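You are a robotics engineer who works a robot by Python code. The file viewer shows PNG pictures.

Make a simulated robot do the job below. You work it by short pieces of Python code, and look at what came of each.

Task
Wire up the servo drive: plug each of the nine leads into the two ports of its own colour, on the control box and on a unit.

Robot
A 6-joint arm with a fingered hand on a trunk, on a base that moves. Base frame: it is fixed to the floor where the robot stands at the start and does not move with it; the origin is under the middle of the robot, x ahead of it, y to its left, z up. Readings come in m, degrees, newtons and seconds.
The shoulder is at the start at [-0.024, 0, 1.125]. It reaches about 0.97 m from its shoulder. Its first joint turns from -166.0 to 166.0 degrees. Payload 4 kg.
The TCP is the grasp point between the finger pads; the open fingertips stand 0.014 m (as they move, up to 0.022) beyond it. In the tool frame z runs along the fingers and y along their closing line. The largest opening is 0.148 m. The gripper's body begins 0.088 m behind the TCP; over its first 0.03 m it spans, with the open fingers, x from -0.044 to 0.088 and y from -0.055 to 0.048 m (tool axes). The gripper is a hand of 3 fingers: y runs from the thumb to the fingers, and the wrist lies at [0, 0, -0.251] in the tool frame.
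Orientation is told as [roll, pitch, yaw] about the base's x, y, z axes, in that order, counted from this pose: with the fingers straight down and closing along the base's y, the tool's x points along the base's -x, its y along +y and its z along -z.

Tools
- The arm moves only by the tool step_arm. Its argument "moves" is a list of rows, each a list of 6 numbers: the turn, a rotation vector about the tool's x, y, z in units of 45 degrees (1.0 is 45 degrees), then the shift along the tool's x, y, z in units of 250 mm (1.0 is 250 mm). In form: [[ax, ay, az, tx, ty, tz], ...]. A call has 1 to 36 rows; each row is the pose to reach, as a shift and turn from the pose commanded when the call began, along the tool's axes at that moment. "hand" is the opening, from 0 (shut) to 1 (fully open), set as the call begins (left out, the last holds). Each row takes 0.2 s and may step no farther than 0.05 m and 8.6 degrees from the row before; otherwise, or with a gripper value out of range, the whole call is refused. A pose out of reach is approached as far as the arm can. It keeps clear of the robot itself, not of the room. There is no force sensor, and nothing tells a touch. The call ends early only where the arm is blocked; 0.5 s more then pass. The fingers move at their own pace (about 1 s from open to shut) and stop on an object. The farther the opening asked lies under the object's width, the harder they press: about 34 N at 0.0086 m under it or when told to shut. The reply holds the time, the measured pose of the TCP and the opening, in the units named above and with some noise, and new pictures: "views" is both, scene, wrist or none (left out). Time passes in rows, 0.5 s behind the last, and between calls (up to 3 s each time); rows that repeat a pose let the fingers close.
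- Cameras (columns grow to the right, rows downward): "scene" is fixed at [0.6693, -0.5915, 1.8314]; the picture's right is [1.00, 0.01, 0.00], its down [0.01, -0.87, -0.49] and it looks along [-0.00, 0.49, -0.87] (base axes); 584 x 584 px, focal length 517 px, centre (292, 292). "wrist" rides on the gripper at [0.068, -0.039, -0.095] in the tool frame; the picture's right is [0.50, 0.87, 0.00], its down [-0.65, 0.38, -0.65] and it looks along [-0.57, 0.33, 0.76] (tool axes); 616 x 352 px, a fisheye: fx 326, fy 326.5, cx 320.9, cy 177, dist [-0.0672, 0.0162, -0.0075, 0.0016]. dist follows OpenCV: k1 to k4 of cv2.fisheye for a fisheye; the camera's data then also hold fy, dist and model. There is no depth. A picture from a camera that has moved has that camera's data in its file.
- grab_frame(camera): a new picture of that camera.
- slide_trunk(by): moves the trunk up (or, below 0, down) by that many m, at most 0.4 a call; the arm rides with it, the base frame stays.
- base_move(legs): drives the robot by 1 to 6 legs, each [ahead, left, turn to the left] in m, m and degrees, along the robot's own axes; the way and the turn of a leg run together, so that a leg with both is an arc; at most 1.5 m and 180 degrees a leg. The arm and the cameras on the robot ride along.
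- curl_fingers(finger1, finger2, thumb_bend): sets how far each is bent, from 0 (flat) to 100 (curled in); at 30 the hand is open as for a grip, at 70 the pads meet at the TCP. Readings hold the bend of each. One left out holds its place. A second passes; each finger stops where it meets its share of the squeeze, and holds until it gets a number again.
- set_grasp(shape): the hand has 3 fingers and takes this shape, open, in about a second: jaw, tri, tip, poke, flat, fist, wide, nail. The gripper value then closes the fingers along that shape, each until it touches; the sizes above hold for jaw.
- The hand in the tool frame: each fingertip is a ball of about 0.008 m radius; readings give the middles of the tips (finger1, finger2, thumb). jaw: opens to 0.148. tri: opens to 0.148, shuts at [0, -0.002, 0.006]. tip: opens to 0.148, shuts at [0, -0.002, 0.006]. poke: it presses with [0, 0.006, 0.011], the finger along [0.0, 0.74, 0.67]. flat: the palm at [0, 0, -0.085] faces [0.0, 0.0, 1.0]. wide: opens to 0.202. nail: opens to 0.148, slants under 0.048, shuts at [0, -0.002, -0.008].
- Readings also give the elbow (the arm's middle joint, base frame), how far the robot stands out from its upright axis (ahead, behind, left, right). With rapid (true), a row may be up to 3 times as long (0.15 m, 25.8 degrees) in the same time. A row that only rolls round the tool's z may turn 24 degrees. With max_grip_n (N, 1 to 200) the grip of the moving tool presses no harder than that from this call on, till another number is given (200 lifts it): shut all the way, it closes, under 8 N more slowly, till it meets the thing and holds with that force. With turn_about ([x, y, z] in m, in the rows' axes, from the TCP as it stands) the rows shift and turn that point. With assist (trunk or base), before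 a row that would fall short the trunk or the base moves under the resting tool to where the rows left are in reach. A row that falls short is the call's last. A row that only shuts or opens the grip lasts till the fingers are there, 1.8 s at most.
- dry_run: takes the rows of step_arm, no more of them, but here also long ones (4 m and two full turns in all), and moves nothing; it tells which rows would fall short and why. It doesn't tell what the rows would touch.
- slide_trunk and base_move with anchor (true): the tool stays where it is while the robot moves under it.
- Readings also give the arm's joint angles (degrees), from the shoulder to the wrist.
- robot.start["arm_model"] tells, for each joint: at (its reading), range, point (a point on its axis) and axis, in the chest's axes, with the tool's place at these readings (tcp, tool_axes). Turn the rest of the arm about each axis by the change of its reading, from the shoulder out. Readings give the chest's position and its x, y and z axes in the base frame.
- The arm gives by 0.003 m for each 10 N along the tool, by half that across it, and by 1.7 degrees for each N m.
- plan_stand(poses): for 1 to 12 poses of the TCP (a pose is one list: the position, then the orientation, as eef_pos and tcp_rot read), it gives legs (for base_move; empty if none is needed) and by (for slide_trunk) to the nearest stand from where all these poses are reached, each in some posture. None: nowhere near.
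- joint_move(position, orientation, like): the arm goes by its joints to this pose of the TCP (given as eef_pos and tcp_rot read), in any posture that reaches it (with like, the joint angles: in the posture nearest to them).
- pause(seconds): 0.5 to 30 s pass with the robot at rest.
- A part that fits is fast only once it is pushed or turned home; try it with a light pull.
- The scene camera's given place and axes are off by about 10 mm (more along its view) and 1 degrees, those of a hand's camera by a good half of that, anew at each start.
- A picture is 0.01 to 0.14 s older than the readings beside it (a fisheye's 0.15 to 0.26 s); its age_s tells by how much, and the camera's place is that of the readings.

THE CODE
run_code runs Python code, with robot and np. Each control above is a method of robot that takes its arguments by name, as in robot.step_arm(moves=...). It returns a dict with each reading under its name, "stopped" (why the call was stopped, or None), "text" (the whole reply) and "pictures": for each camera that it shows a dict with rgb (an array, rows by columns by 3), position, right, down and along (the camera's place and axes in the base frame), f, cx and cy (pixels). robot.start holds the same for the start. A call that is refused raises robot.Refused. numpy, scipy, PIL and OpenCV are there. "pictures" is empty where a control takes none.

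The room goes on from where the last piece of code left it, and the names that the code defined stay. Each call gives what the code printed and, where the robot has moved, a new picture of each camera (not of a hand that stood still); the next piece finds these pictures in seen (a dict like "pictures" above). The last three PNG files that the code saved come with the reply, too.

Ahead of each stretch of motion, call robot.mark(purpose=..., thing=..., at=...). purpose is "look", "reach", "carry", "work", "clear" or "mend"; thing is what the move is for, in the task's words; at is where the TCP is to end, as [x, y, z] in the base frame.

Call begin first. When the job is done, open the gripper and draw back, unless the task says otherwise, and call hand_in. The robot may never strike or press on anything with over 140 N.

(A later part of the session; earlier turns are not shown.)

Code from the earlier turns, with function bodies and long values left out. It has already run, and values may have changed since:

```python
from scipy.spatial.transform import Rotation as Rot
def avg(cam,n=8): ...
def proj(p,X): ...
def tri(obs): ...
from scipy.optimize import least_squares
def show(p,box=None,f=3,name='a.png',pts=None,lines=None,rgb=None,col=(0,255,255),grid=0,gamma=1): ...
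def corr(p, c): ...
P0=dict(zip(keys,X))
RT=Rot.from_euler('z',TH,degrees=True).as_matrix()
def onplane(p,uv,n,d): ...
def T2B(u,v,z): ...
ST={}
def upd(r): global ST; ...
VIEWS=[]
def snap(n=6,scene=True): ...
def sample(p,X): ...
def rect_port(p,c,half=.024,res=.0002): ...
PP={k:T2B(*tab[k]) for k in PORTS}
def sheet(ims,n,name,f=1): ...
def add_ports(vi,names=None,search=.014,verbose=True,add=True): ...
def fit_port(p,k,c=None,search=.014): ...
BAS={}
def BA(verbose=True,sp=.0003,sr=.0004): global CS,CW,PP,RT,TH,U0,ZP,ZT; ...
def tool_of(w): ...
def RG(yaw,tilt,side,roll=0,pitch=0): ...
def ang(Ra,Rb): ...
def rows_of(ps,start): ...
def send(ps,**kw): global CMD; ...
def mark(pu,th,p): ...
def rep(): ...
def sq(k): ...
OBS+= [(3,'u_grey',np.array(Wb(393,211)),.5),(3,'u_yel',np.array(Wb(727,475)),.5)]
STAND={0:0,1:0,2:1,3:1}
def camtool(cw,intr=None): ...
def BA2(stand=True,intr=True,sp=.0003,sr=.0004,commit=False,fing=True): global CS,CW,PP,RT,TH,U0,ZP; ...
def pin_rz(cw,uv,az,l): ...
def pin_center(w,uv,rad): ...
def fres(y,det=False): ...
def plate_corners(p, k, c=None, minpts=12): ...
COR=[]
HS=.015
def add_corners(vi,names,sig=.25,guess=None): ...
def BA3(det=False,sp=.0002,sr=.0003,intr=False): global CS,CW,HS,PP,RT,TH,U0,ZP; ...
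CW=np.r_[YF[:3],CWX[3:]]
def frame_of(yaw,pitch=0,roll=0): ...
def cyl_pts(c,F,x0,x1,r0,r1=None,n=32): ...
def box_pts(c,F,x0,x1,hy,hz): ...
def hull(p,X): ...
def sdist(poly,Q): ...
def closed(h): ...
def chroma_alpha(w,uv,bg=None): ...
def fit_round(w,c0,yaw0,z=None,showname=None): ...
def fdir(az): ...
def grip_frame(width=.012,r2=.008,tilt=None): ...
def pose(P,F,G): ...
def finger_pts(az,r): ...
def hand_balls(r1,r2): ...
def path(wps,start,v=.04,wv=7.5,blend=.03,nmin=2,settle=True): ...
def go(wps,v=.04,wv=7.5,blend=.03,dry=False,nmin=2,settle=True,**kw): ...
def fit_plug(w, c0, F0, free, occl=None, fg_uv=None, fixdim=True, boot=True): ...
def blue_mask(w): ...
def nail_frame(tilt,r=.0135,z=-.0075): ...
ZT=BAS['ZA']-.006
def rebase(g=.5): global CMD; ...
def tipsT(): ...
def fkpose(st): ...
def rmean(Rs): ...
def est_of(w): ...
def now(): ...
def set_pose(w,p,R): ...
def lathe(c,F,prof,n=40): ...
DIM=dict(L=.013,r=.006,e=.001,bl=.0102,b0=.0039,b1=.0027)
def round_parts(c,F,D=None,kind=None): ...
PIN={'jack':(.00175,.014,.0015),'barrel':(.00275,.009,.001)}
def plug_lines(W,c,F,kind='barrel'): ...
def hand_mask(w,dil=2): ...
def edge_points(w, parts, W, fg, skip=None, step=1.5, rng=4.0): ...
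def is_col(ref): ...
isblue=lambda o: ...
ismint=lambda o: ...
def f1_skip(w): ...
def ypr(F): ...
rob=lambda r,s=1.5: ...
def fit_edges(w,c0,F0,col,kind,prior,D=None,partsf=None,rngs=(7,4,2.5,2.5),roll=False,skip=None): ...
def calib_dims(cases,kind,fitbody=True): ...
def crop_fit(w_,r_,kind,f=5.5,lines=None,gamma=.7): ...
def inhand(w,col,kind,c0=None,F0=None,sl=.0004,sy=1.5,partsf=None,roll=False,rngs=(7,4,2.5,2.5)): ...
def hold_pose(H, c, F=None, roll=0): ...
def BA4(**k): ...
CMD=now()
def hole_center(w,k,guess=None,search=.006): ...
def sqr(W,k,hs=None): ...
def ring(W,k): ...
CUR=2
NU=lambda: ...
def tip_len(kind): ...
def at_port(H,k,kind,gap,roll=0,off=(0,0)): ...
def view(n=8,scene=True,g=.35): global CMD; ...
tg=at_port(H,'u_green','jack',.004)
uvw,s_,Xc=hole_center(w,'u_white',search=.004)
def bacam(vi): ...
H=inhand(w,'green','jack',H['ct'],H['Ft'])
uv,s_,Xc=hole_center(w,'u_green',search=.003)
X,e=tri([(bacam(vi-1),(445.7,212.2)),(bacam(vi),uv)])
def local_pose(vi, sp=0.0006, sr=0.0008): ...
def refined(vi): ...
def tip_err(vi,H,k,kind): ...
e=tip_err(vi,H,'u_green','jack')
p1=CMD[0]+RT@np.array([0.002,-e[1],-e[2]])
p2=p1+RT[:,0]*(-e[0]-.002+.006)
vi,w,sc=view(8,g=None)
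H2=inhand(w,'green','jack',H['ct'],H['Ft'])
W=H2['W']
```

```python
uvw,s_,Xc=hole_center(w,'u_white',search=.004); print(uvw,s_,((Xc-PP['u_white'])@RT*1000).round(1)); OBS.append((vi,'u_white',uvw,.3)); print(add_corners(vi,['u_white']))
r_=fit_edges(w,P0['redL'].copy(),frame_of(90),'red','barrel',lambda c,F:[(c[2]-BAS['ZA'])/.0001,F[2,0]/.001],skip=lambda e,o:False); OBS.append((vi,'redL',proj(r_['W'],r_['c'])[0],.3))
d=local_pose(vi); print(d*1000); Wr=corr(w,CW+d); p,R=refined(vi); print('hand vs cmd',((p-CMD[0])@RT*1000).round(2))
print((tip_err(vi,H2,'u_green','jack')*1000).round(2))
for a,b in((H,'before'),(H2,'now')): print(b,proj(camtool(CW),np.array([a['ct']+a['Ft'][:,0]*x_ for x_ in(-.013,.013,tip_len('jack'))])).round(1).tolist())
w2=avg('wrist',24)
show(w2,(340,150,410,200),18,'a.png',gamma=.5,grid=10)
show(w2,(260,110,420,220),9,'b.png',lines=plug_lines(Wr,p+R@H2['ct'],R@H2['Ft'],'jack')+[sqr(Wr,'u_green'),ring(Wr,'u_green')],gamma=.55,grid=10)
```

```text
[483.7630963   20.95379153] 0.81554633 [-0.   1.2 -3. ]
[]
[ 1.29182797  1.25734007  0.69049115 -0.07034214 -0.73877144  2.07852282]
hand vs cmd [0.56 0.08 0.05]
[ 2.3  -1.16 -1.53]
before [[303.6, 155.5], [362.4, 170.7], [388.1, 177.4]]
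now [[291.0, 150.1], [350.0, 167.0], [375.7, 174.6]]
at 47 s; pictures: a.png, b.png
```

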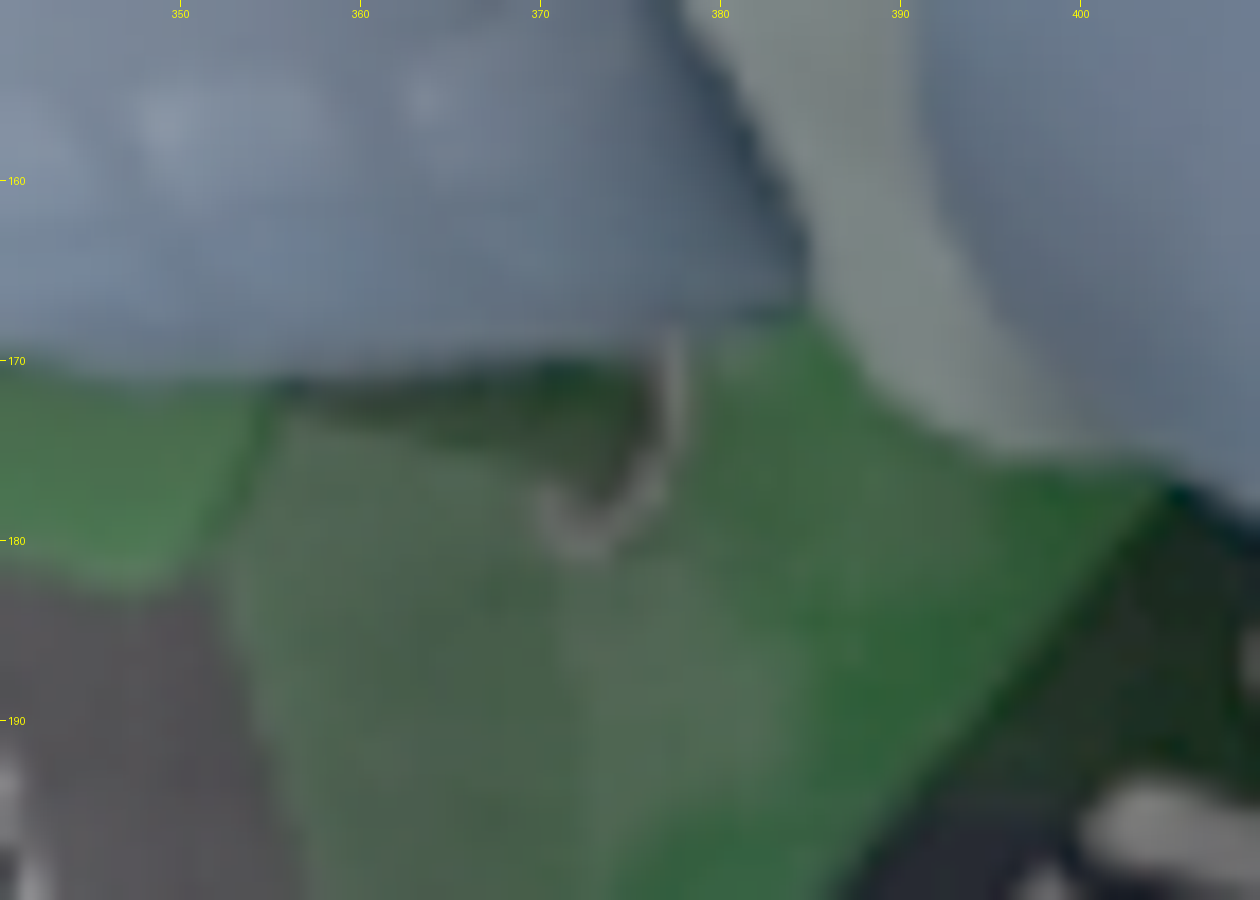

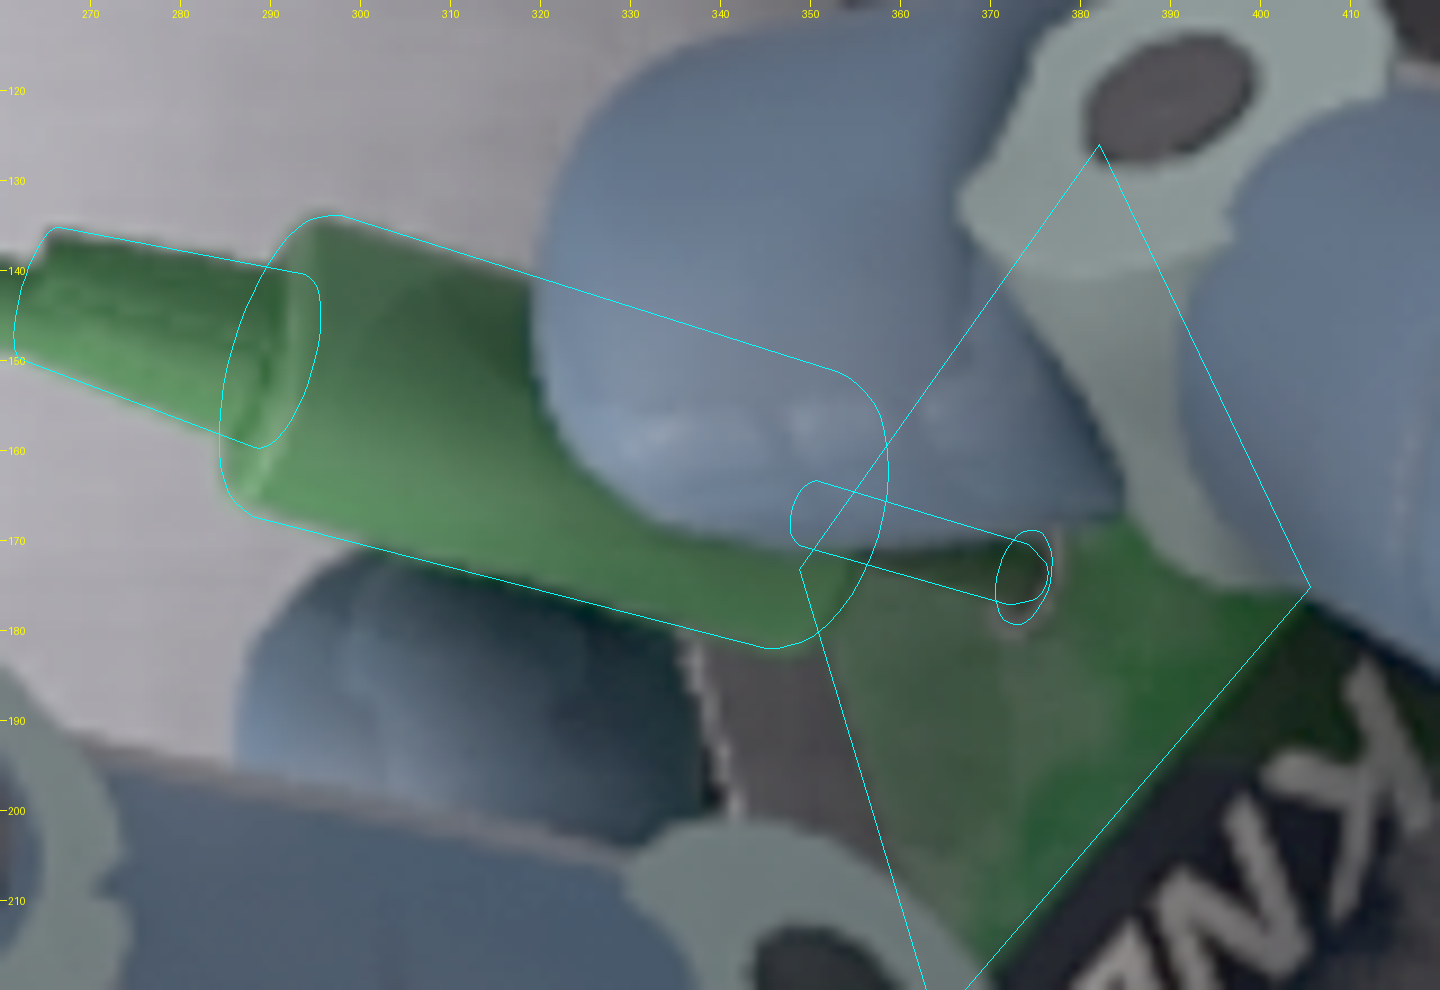

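```python
c0=CMD[0].copy(); ps=[]
for i,a in enumerate(np.radians([90,45,0,-45,-90,-135,-180,-225,-270])):
    ps.append((c0+RT@np.array([.00015*(i+1),.0008*np.cos(a),.0008*np.sin(a)]),CMD[1]))
ps+=[(c0+RT@np.array([.0015,0,0]),CMD[1])]
send(ps); rep()
vi,w,sc=view(10,g=None); H3=inhand(w,'green','jack',H2['ct'],H2['Ft'])
print(proj(camtool(CW),np.array([H3['ct']+H3['Ft'][:,0]*x_ for x_ in(-.013,.013,tip_len('jack'))])).round(1).tolist())
show(w,(260,110,420,220),9,'b.png',gamma=.55,grid=10)
```

```text
tcp(T) [0.8147 0.2503 0.8673] err mm [-0.9  0.6  1. ] deg [ 0.06 -0.02 -0.01] q [-31.4, 44.7, 0.0, 53.3, -13.2, 64.0, 40.1] bend [71.0, 71.0, 100.0] tips [[0.0123, 0.0044, -0.0019], [-0.0122, 0.0046, -0.0023], [-0.0002, 0.0268, -0.0429]]
in hand: c [-0.4  0.9  3.9] rel. tips (fwd,left,up) [-2.  -0.4 -6.7] yaw 1.4 tilt 14.0 rms 0.39 n 117 sd [0.28 0.24 0.41] world [0.8163 0.2498 0.8636] [-3.2 -3.4  0.1]
[[287.5, 148.7], [346.5, 164.4], [372.2, 171.4]]
at 49 s; pictures: scene, wrist, b.png
```

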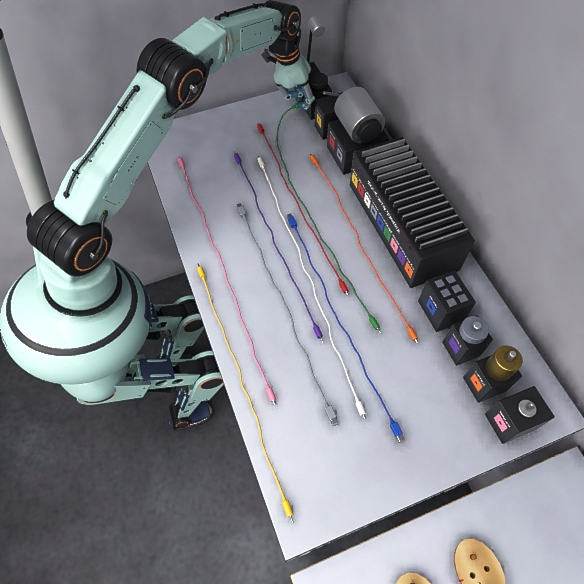

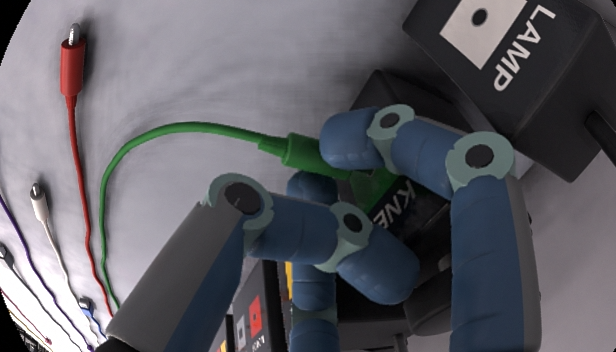

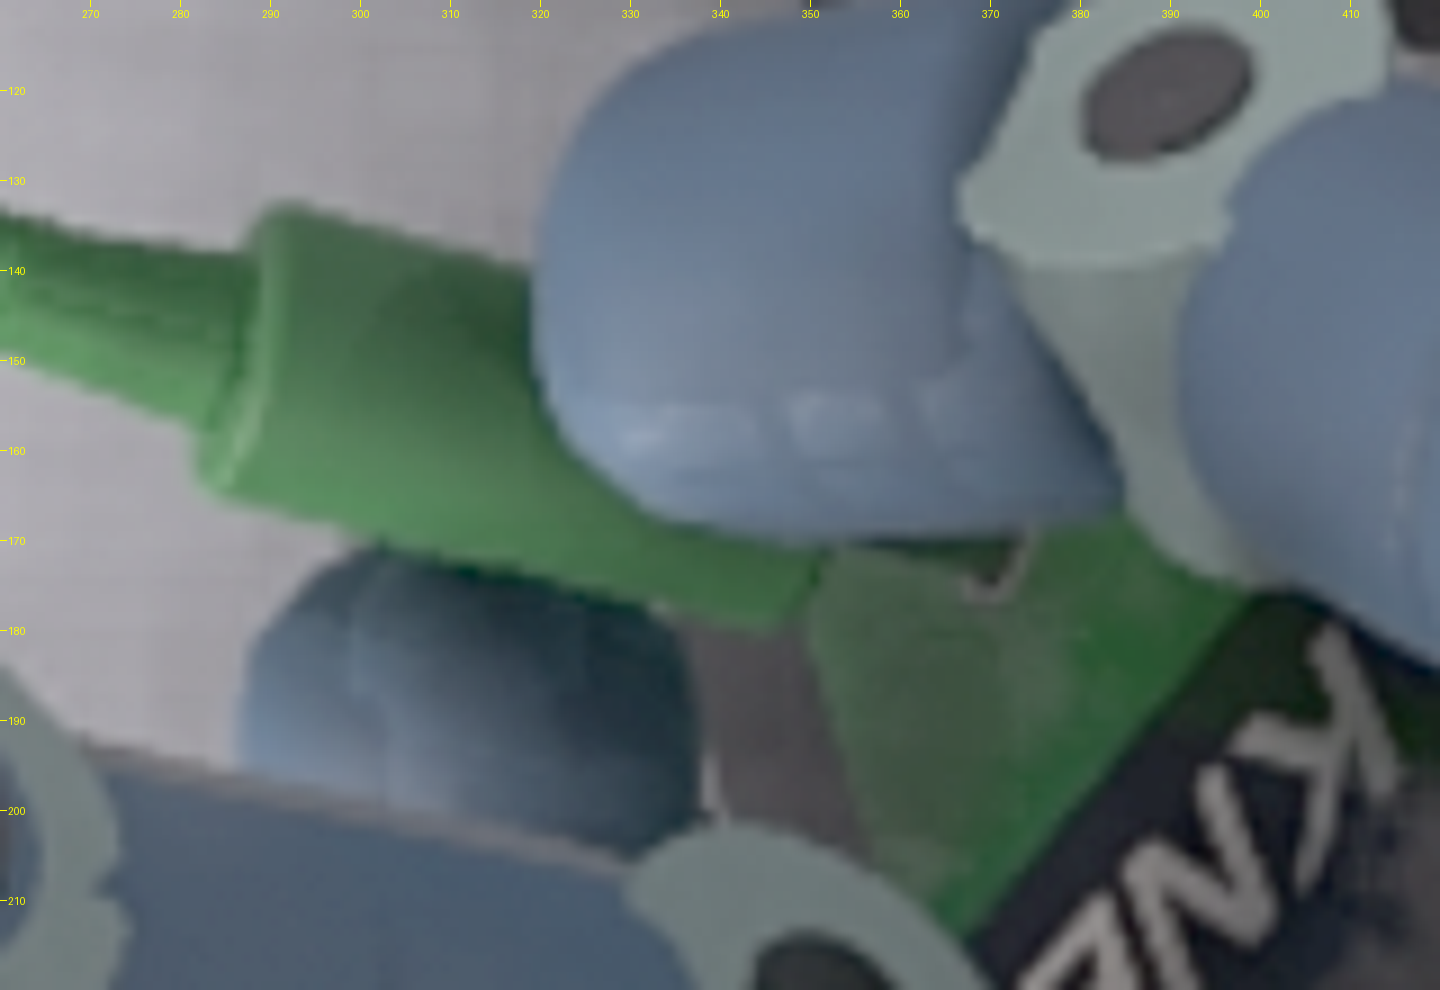

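```python
mark('work','green lead, left plug',CMD[0]+RT[:,0]*.006)
send([(CMD[0]-RT[:,0]*.0005,CMD[1])],max_grip_n=30)
upd(robot.curl_fingers(finger1=95,finger2=95)); rep()
vi,w,sc=view(10,g=None)
show(w,(260,100,420,220),9,'b.png',gamma=.55,grid=10)
H4=inhand(w,'green','jack',H3['ct'],H3['Ft'])
print(proj(camtool(CW),np.array([H4['ct']+H4['Ft'][:,0]*x_ for x_ in(-.013,.013,tip_len('jack'))])).round(1).tolist())
```

```text
tcp(T) [0.8145 0.2504 0.8672] err mm [-0.6  0.7  0.8] deg [ 0.06 -0.02  0.04] q [-31.4, 44.7, 0.0, 53.4, -13.2, 63.9, 40.1] bend [71.0, 71.0, 100.0] tips [[0.0113, 0.0006, -0.0006], [-0.0125, 0.0034, -0.0003], [-0.0005, 0.0278, -0.0413]]
in hand: c [-0.8 -1.2  5. ] rel. tips (fwd,left,up) [-1.9 -0.1 -6.1] yaw 2.2 tilt 13.3 rms 0.46 n 115 sd [0.29 0.24 0.4 ] world [0.8142 0.2496 0.862 ] [-2.3 -2.7  0.1]
[[281.6, 145.3], [341.5, 161.1], [367.9, 168.3]]
at 52 s; pictures: scene, wrist, b.png
```

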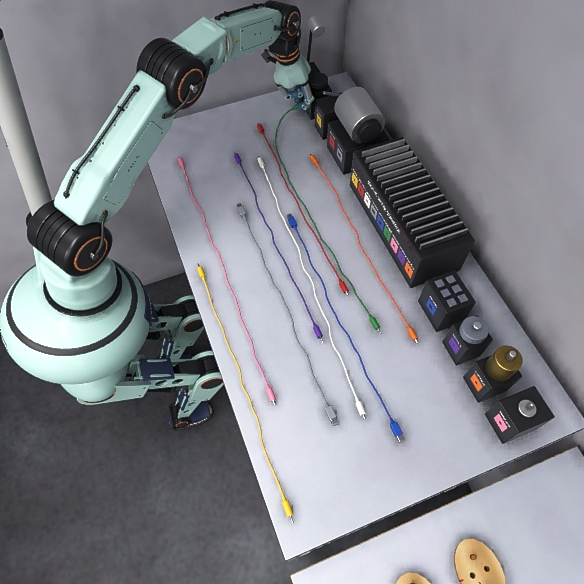

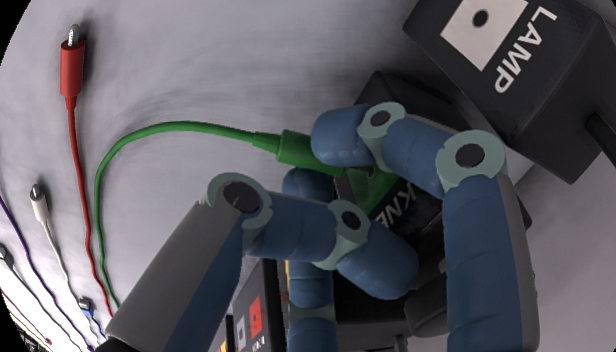

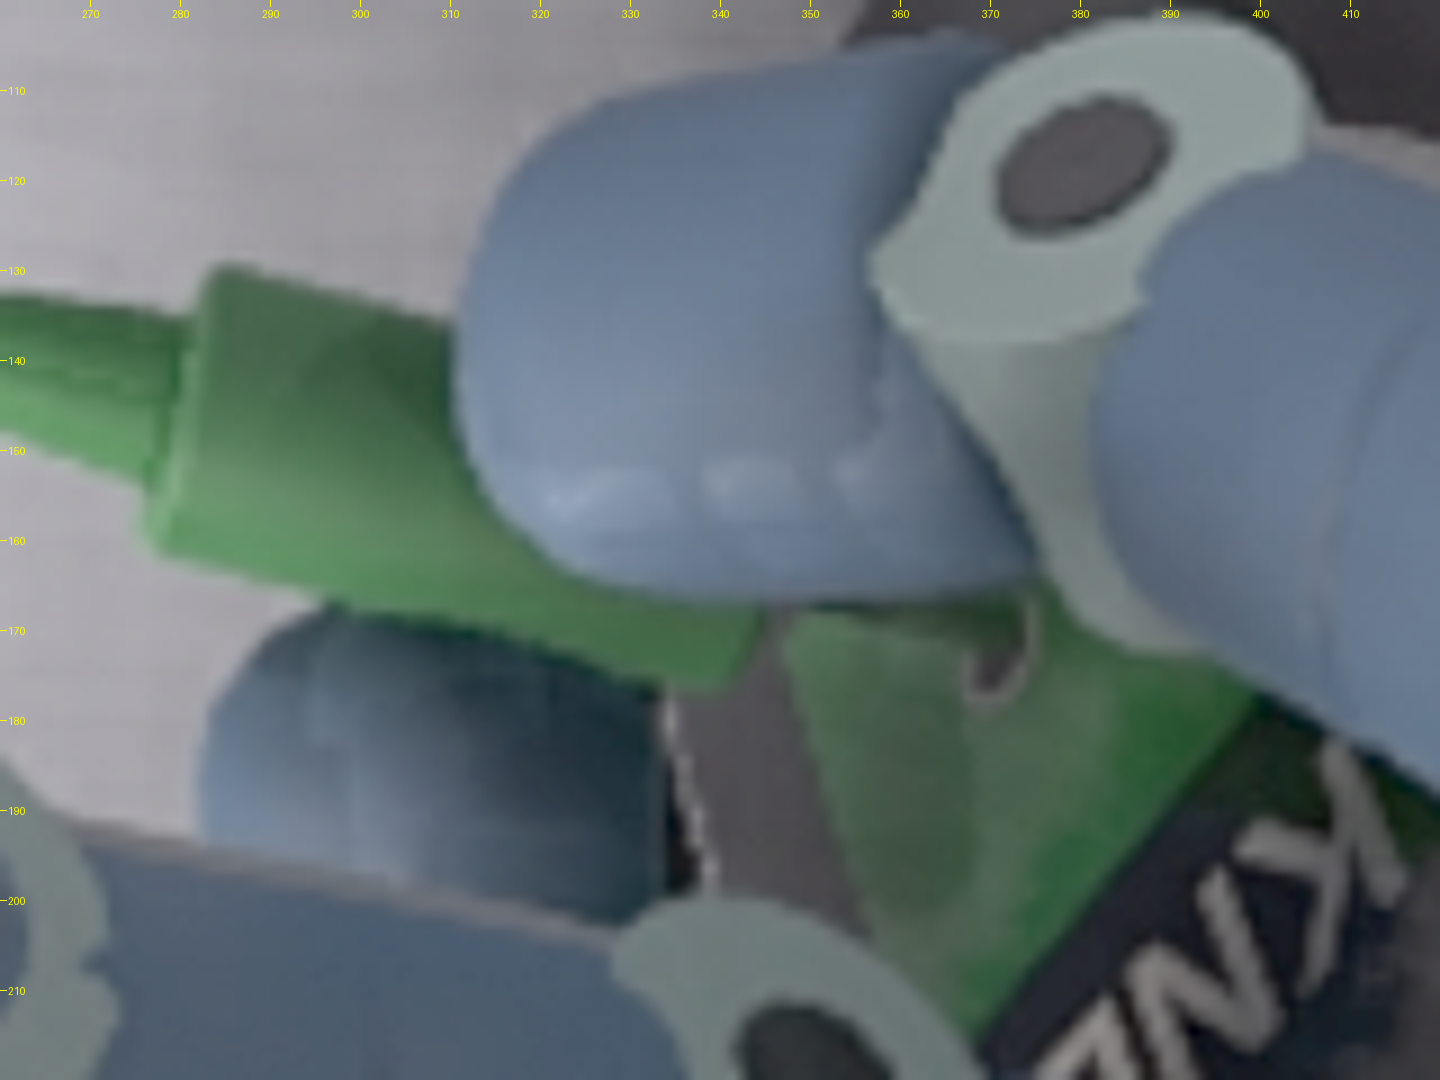

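```python
ct=camtool(CW); a=onplane(ct,(372.7,172.8),[1,0,0],0.0)[0]; b=onplane(ct,(367.9,168.3),[1,0,0],0.0)[0]; dlt=(CMD[1]@(a-b))@RT; print(dlt*1000)
p1=CMD[0]+RT@np.array([0,0,dlt[2]]); p2=p1+RT[:,0]*(dlt[0]+.005)
go([(p1,CMD[1]),(p2,CMD[1])],v=.002,blend=.0005); rep()
vi,w,sc=view(10,g=None)
show(w,(260,100,420,220),9,'b.png',gamma=.55,grid=10)
H5=inhand(w,'green','jack',H4['ct'],H4['Ft'])
print(proj(camtool(CW),np.array([H5['ct']+H5['Ft'][:,0]*x_ for x_ in(-.013,.013,tip_len('jack'))])).round(1).tolist())
```

```text
[ 1.96484806 -0.15740421  1.93622989]
tcp(T) [0.8198 0.2504 0.8684] err mm [-2.3  0.7  0.1] deg [-0.01  0.15  0.11] q [-31.1, 45.8, 0.0, 50.8, -12.9, 65.4, 39.4] bend [72.0, 71.0, 100.0] tips [[0.0112, -0.0016, -0.0016], [-0.0116, 0.0019, -0.001], [0.0009, 0.0239, -0.0435]]
in hand: c [-0.8 -4.3  3.5] rel. tips (fwd,left,up) [-2.9 -0.6 -5.9] yaw 0.8 tilt 16.3 rms 0.48 n 116 sd [0.28 0.27 0.43] world [0.8161 0.2498 0.8641] [-3.6 -5.9  0.1]
[[274.0, 145.0], [334.2, 159.7], [360.4, 166.3]]
at 54 s; pictures: scene, wrist, b.png
```

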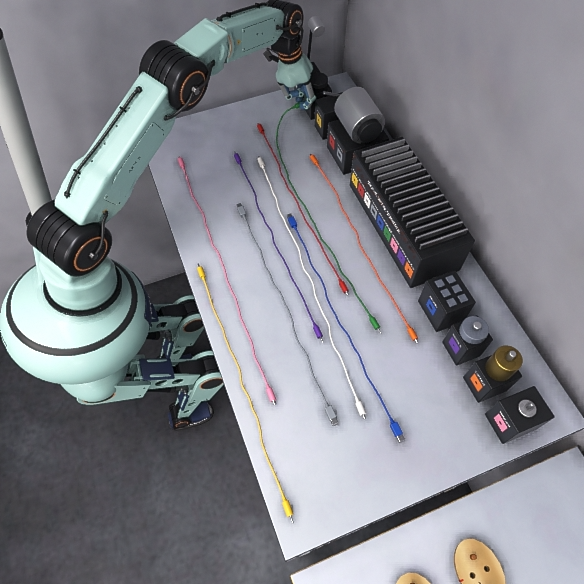

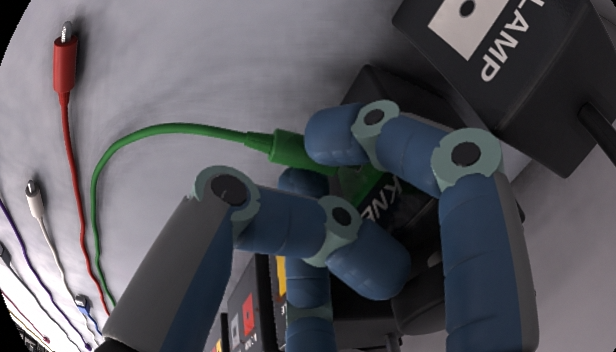

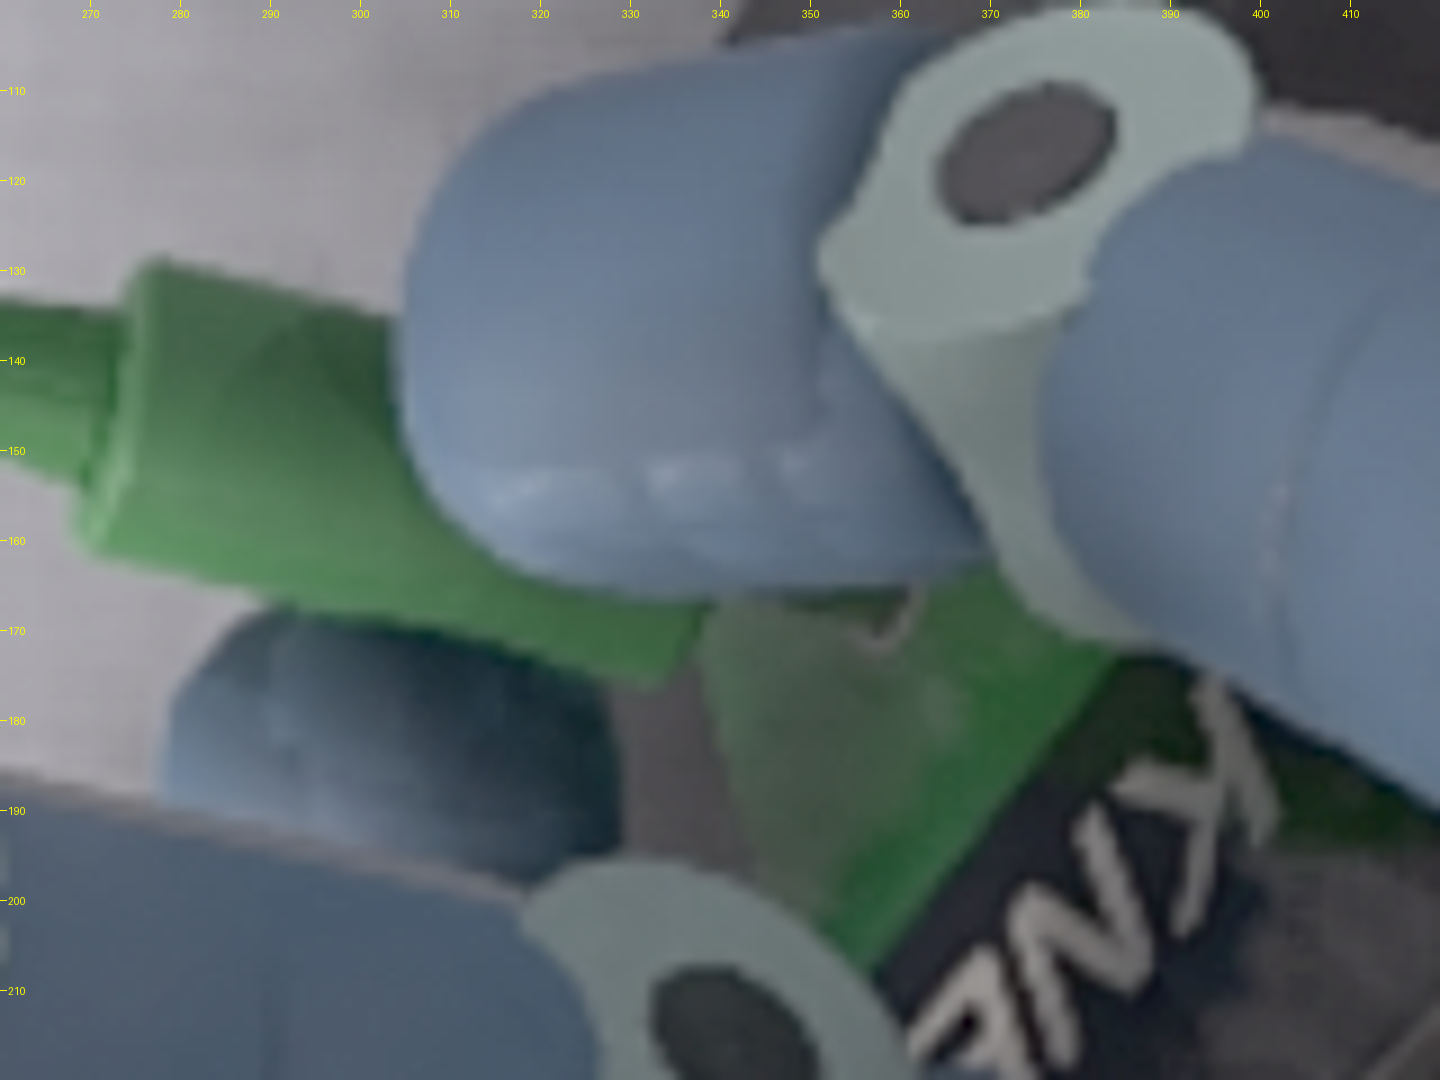

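```python
def rot_about(cmd,pt_tool,axis,deg):
    Rr=Rot.from_rotvec(np.array(axis)*np.radians(deg)).as_matrix(); c=cmd[0]+cmd[1]@np.array(pt_tool); return c+Rr@(cmd[0]-c),Rr@cmd[1]
c0=CMD; ps=[]
for t in np.r_[np.linspace(0,1,8)[1:],1]:
    a=rot_about(c0,[0,-.0012,.001],RT[:,1],-15*t); ps.append((a[0]+[0,0,-.0008*t],a[1]))
print(robot.dry_run(moves=rows_of(ps,CMD))['text'])
send(ps); rep()
vi,w,sc=view(10,g=None)
show(w,(240,90,420,220),8,'b.png',gamma=.55,grid=10)
F0=Rot.from_euler('x',12,degrees=True).as_matrix()@H5['Ft']
H6=inhand(w,'green','jack',H5['ct'],F0)
```

```text
every row is in reach
fingertips at the last pose, as now bent (base frame): [[0.662, 0.549, 0.869], [0.672, 0.528, 0.868], [0.671, 0.54, 0.917]]
tcp(T) [0.8208 0.2499 0.8677] err mm [-1.   0.2 -0. ] deg [ 0.07  0.1  -0.09] q [-33.9, 37.0, 0.0, 72.1, -30.2, 43.6, 56.0] bend [72.0, 71.0, 100.0] tips [[0.0112, -0.0016, -0.0016], [-0.0112, 0.0012, -0.002], [0.0002, 0.029, -0.0384]]
in hand: c [-0.6 -5.2  1.8] rel. tips (fwd,left,up) [-3.  -0.5 -5.4] yaw 2.3 tilt 26.0 rms 0.41 n 104 sd [0.37 0.25 0.35] world [0.8168 0.2497 0.8638] [-2.1 -0.5  1.3]
at 55 s; pictures: scene, wrist, b.png
```

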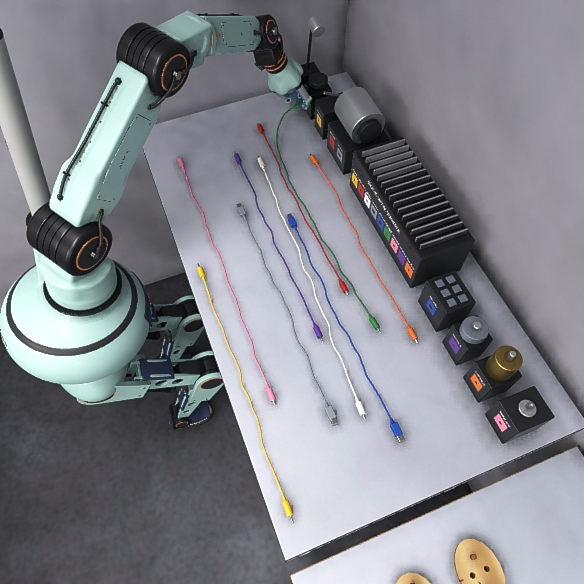

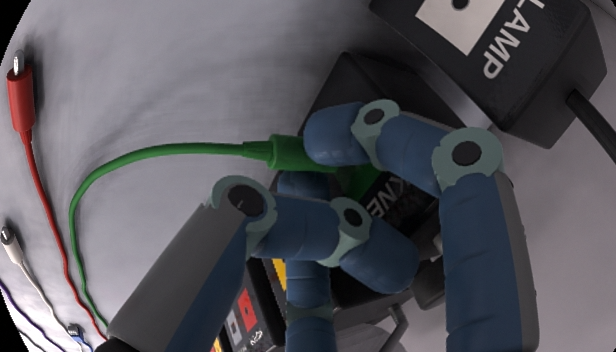

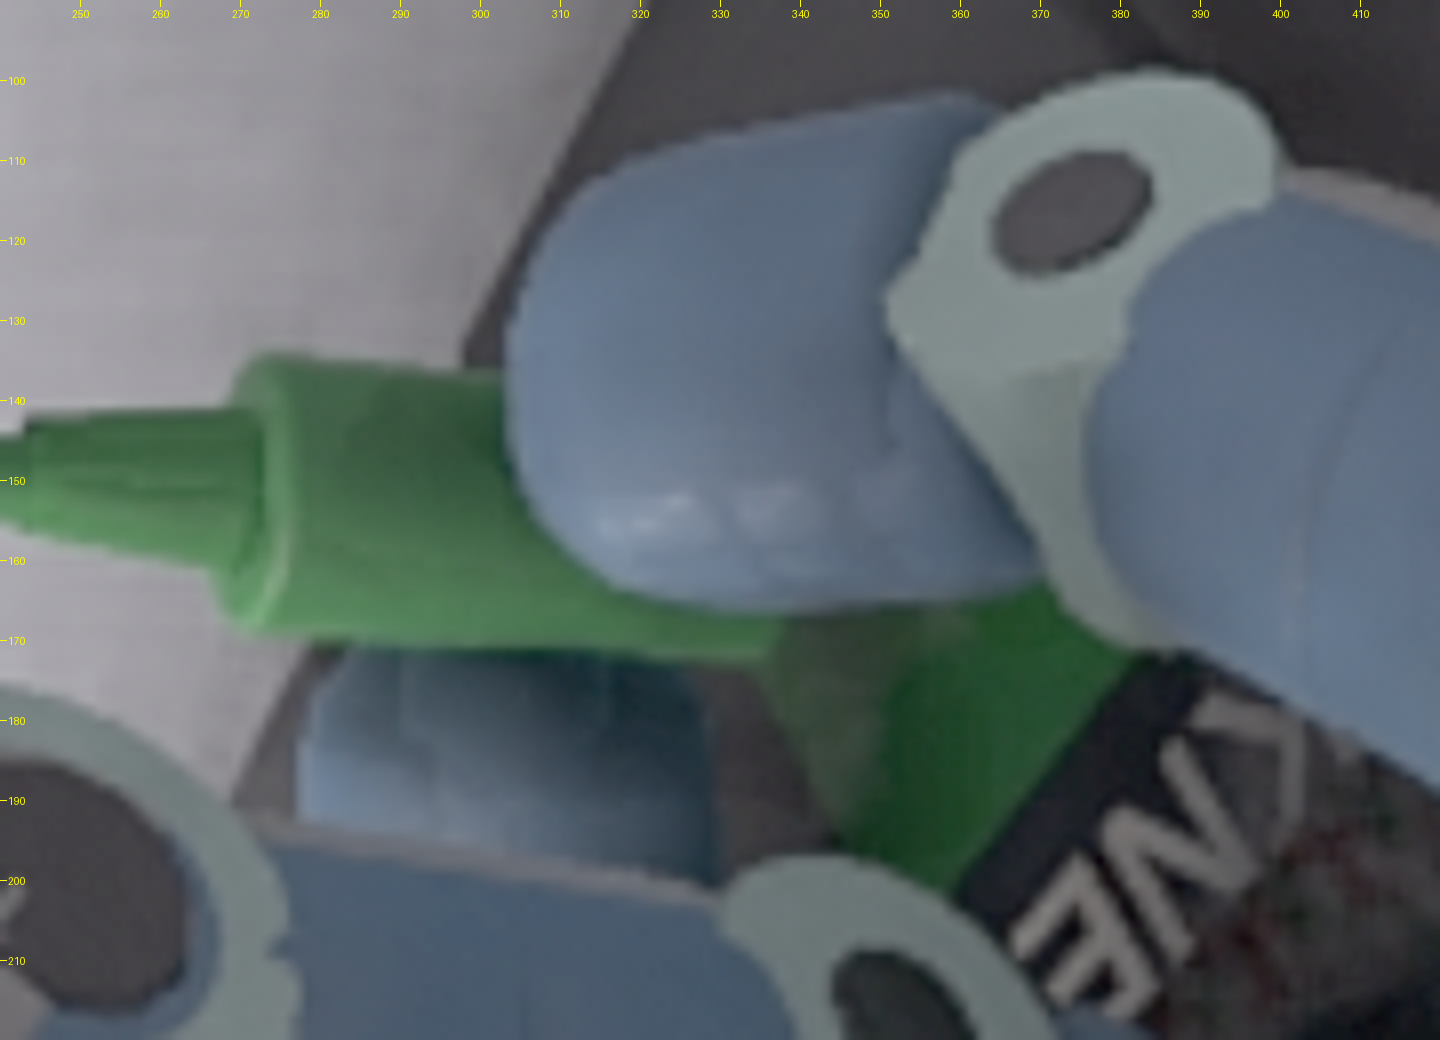

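```python
go([(CMD[0]+RT[:,0]*.005,CMD[1])],v=.002); rep()
vi,w,sc=view(10,g=None)
show(w,(240,90,420,220),8,'b.png',gamma=.55,grid=10)
H7=inhand(w,'green','jack',H6['ct'],H6['Ft']); print(pin_center(w,(373,117),10))
```

```text
tcp(T) [0.825  0.2503 0.868 ] err mm [-1.8  0.6  0.3] deg [ 0.06  0.08 -0.  ] q [-33.7, 37.6, 0.0, 70.9, -29.7, 44.1, 55.2] bend [73.0, 72.0, 100.0] tips [[0.0091, -0.0026, -0.0029], [-0.0107, 0.0, -0.0026], [-0.0008, 0.0279, -0.039]]
in hand: c [-0.7 -7.7  0.9] rel. tips (fwd,left,up) [-3.9  0.2 -6.2] yaw 1.7 tilt 28.5 rms 0.38 n 100 sd [0.36 0.25 0.35] world [0.8184 0.2502 0.8639] [-2.6 -3.   1.3]
[371.38212773 117.03364288]
at 57 s; pictures: scene, wrist, b.png
```

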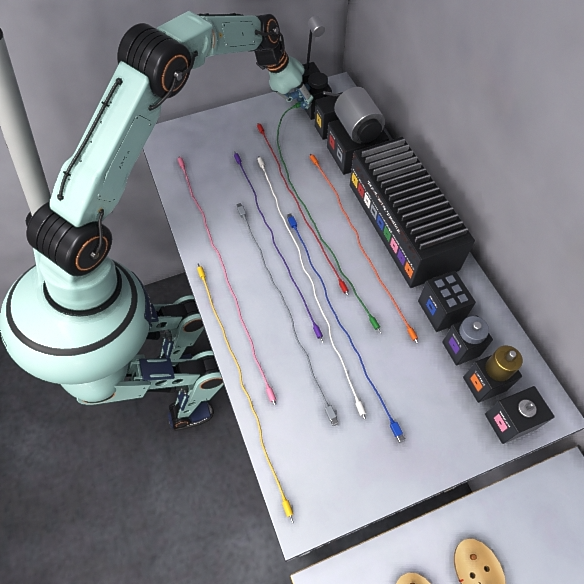

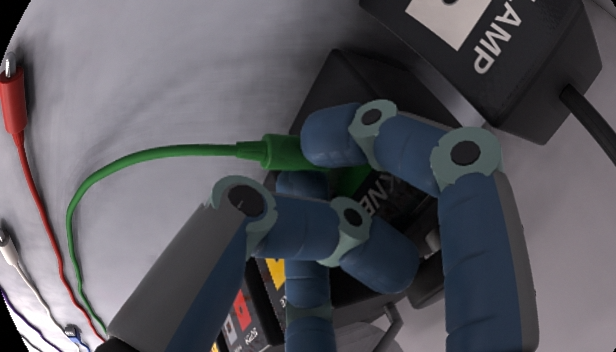

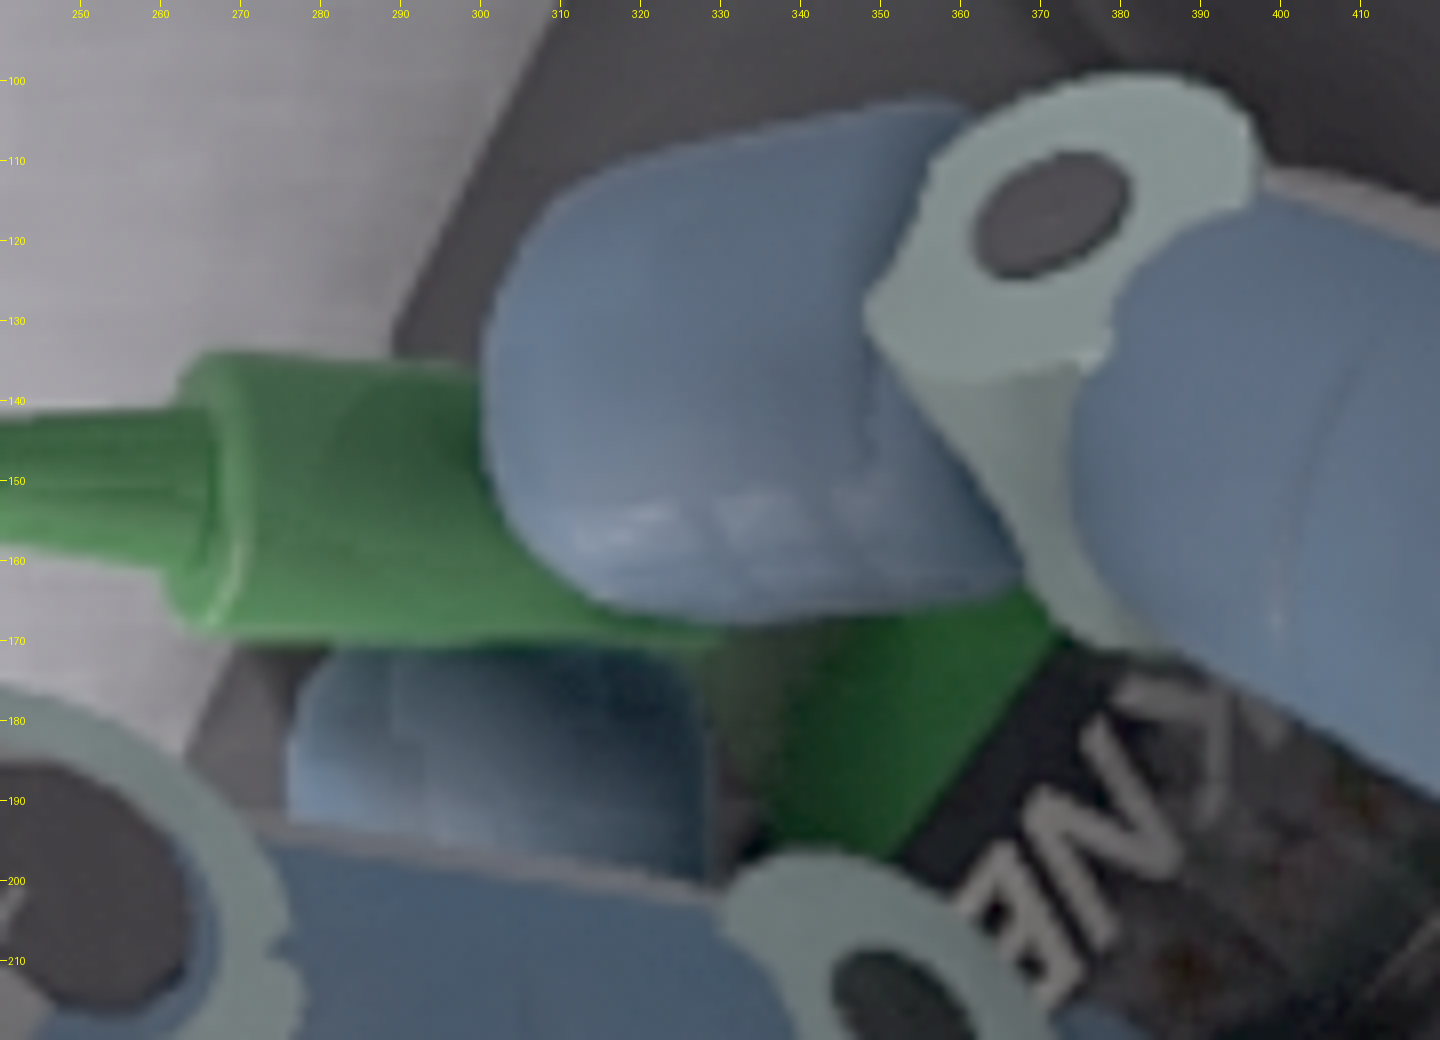

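```python
send([CMD],max_grip_n=200)
upd(robot.curl_fingers(finger1=95,finger2=95)); rep()
w_=avg('wrist',3); print(pin_center(w_,(368,116),10))
go([(CMD[0]+RT[:,0]*.0045,CMD[1])],v=.002); rep()
vi,w,sc=view(10,g=None)
show(w,(240,90,420,220),8,'b.png',gamma=.55,grid=10)
H8=inhand(w,'green','jack',H7['ct'],H7['Ft']); print(pin_center(w,(368,116),10))
```

```text
tcp(T) [0.8261 0.2496 0.868 ] err mm [-0.6 -0.   0.3] deg [ 0.02  0.02 -0.12] q [-33.6, 37.7, 0.0, 70.6, -29.7, 44.2, 55.1] bend [73.0, 72.0, 100.0] tips [[0.0109, -0.0042, -0.0028], [-0.0118, -0.0009, -0.0029], [0.0004, 0.0278, -0.0396]]
[367.32333263 115.96528653]
tcp(T) [0.8285 0.2505 0.8682] err mm [-2.8  0.8  0.5] deg [-0.04  0.06  0.  ] q [-33.5, 38.2, 0.0, 69.7, -29.4, 44.5, 54.7] bend [74.0, 73.0, 100.0] tips [[0.0098, -0.0058, -0.0057], [-0.0108, -0.0036, -0.0034], [0.0002, 0.0262, -0.0436]]
in hand: c [ -0.8 -11.1  -1.1] rel. tips (fwd,left,up) [-3.9 -0.2 -6.2] yaw 1.8 tilt 29.1 rms 0.40 n 102 sd [0.35 0.25 0.35] world [0.8179 0.2505 0.8644] [-2.5 -3.7  1.2]
[364.09041978 115.20477659]
at 60 s; pictures: scene, wrist, b.png
```

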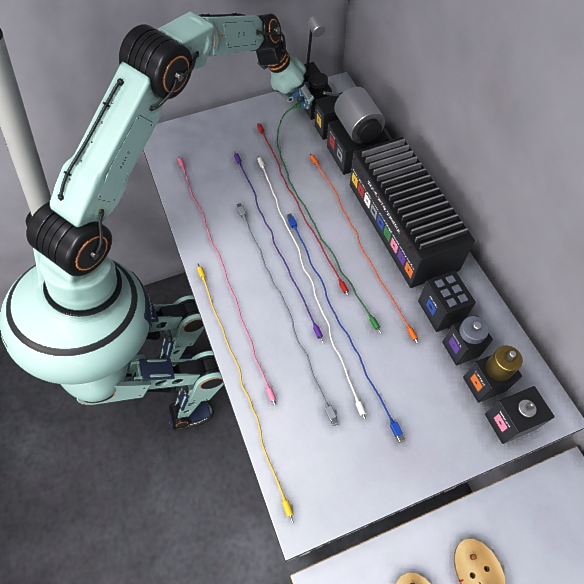

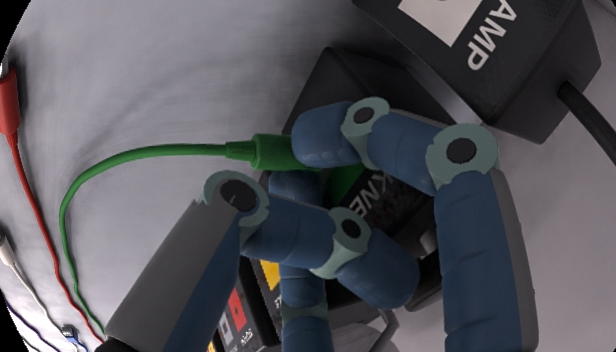

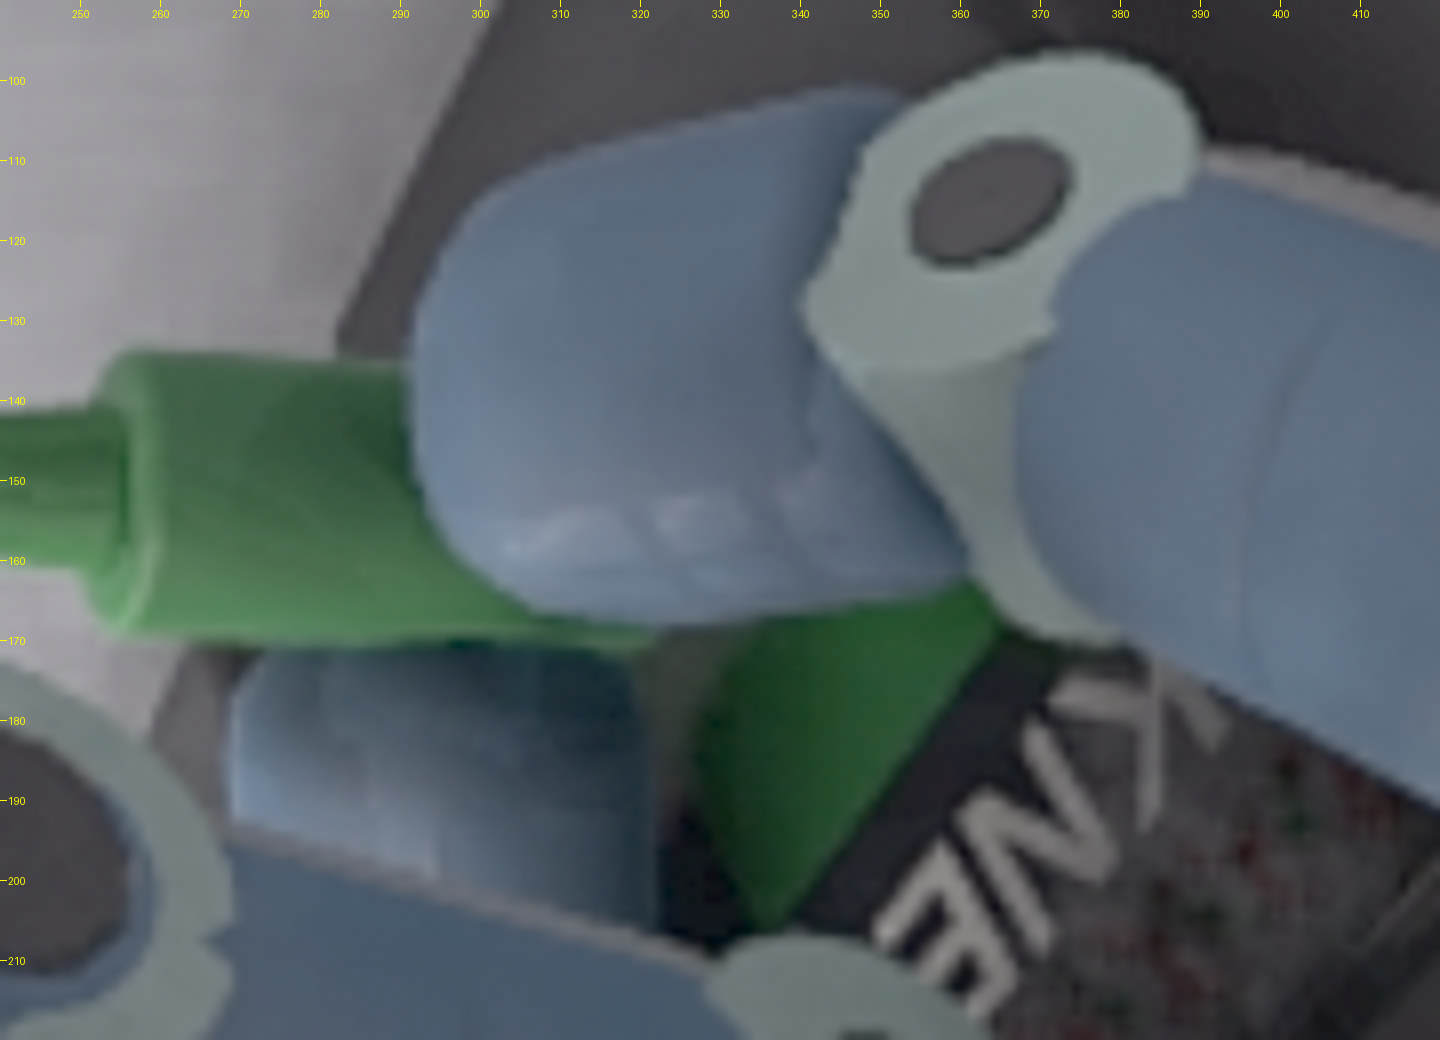

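```python
Hh=dict(H8); Hh['ct']=H8['ct']+H8['Ft'][:,0]*.002+H8['Ft'][:,2]*.001
cset=T2B(.760,.272,BAS['ZA']+.0015); Fs=frame_of(58)
tg=hold_pose(Hh,cset,Fs); a=(CMD[0]-RT[:,0]*.025,CMD[1]); b=(tg[0]+[0,0,.018],tg[1])
go([a,b,tg],dry=True)
mark('mend','green lead, left plug',tg[0])
go([a,b,tg],v=.025,blend=.015); rep(); print(tipsT())
vi,w,sc=view(6,g=None); H9=inhand(w,'green','jack',Hh['ct'],Hh['Ft'])
```

```text
13 every row is in reach
fingertips at the last pose, as now bent (base frame): [[0.592, 0.54, 0.832], [0.613, 0.539, 0.832], [0.603, 0.548, 0.882]]
tcp(T) [0.7636 0.28   0.831 ] err mm [-0.4  0.7 -0.1] deg [-0.1  -0.12 -0.02] q [-28.0, 32.2, 0.0, 88.5, 20.6, 24.9, -46.6] bend [74.0, 73.0, 100.0] tips [[0.0103, -0.0083, -0.0052], [-0.0084, 0.0011, -0.0034], [-0.0002, 0.0281, -0.0401]]
[[0.7495, 0.2776, 0.012], [0.7701, 0.2747, 0.015]]
in hand: c [ 0.3 -5.8 -2.7] rel. tips (fwd,left,up) [-1.1 -0.6 -2.5] yaw 1.4 tilt 31.4 rms 0.68 n 43 sd [0.42 0.34 0.38] world [0.7597 0.2748 0.8306] [57.6 -2.2 -0.3]
at 63 s; pictures: scene, wrist
```

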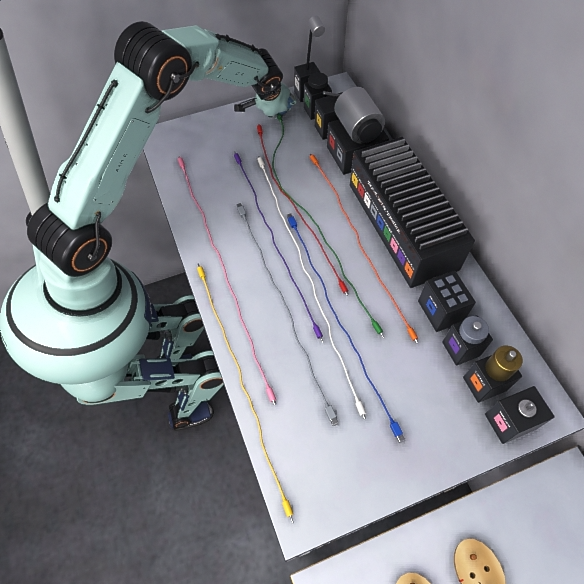

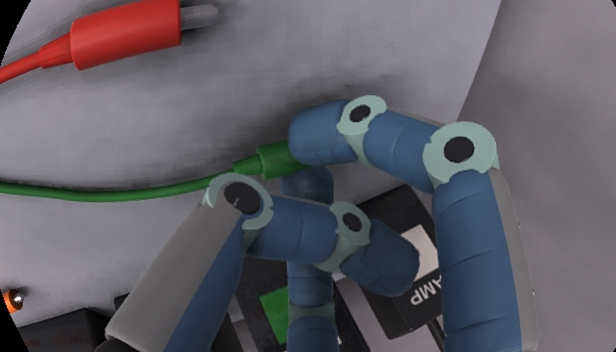

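```python
GB=nail_frame(13,r=.0115)
Pg=T2B(.752,.252,ZT+.036); tg=pose(Pg,frame_of(62),GB)
mark('mend','green lead, left plug',tg[0])
go([(CMD[0]+[0,0,.016],CMD[1]),tg],v=.015,blend=.008,hand=.15); rep(); print(ST['shape'])
upd(robot.curl_fingers(thumb_bend=100)); rep()
vi,w,sc=view(6); show(w,None,2.5,'a.png',gamma=.7,grid=50)
```

```text
tcp(T) [0.7496 0.2498 0.8469] err mm [-0.6  1.2 -0. ] deg [ 0.06  0.06 -0.15] q [-28.9, 33.8, 0.0, 77.7, 2.4, 47.6, -35.2] bend [69.0, 70.0, 57.0] tips [[0.0167, 0.0093, -0.0069], [-0.0156, 0.0091, -0.008], [0.0007, -0.0186, -0.0076]]
nail
tcp(T) [0.7495 0.2497 0.8468] err mm [-0.7  1.2 -0.2] deg [ 0.11  0.03 -0.16] q [-28.9, 33.8, 0.0, 77.8, 2.4, 47.6, -35.2] bend [69.0, 70.0, 100.0] tips [[0.0167, 0.0093, -0.0069], [-0.0156, 0.0091, -0.008], [-0.0003, 0.0275, -0.037]]
at 66 s; pictures: scene, wrist, a.png
```

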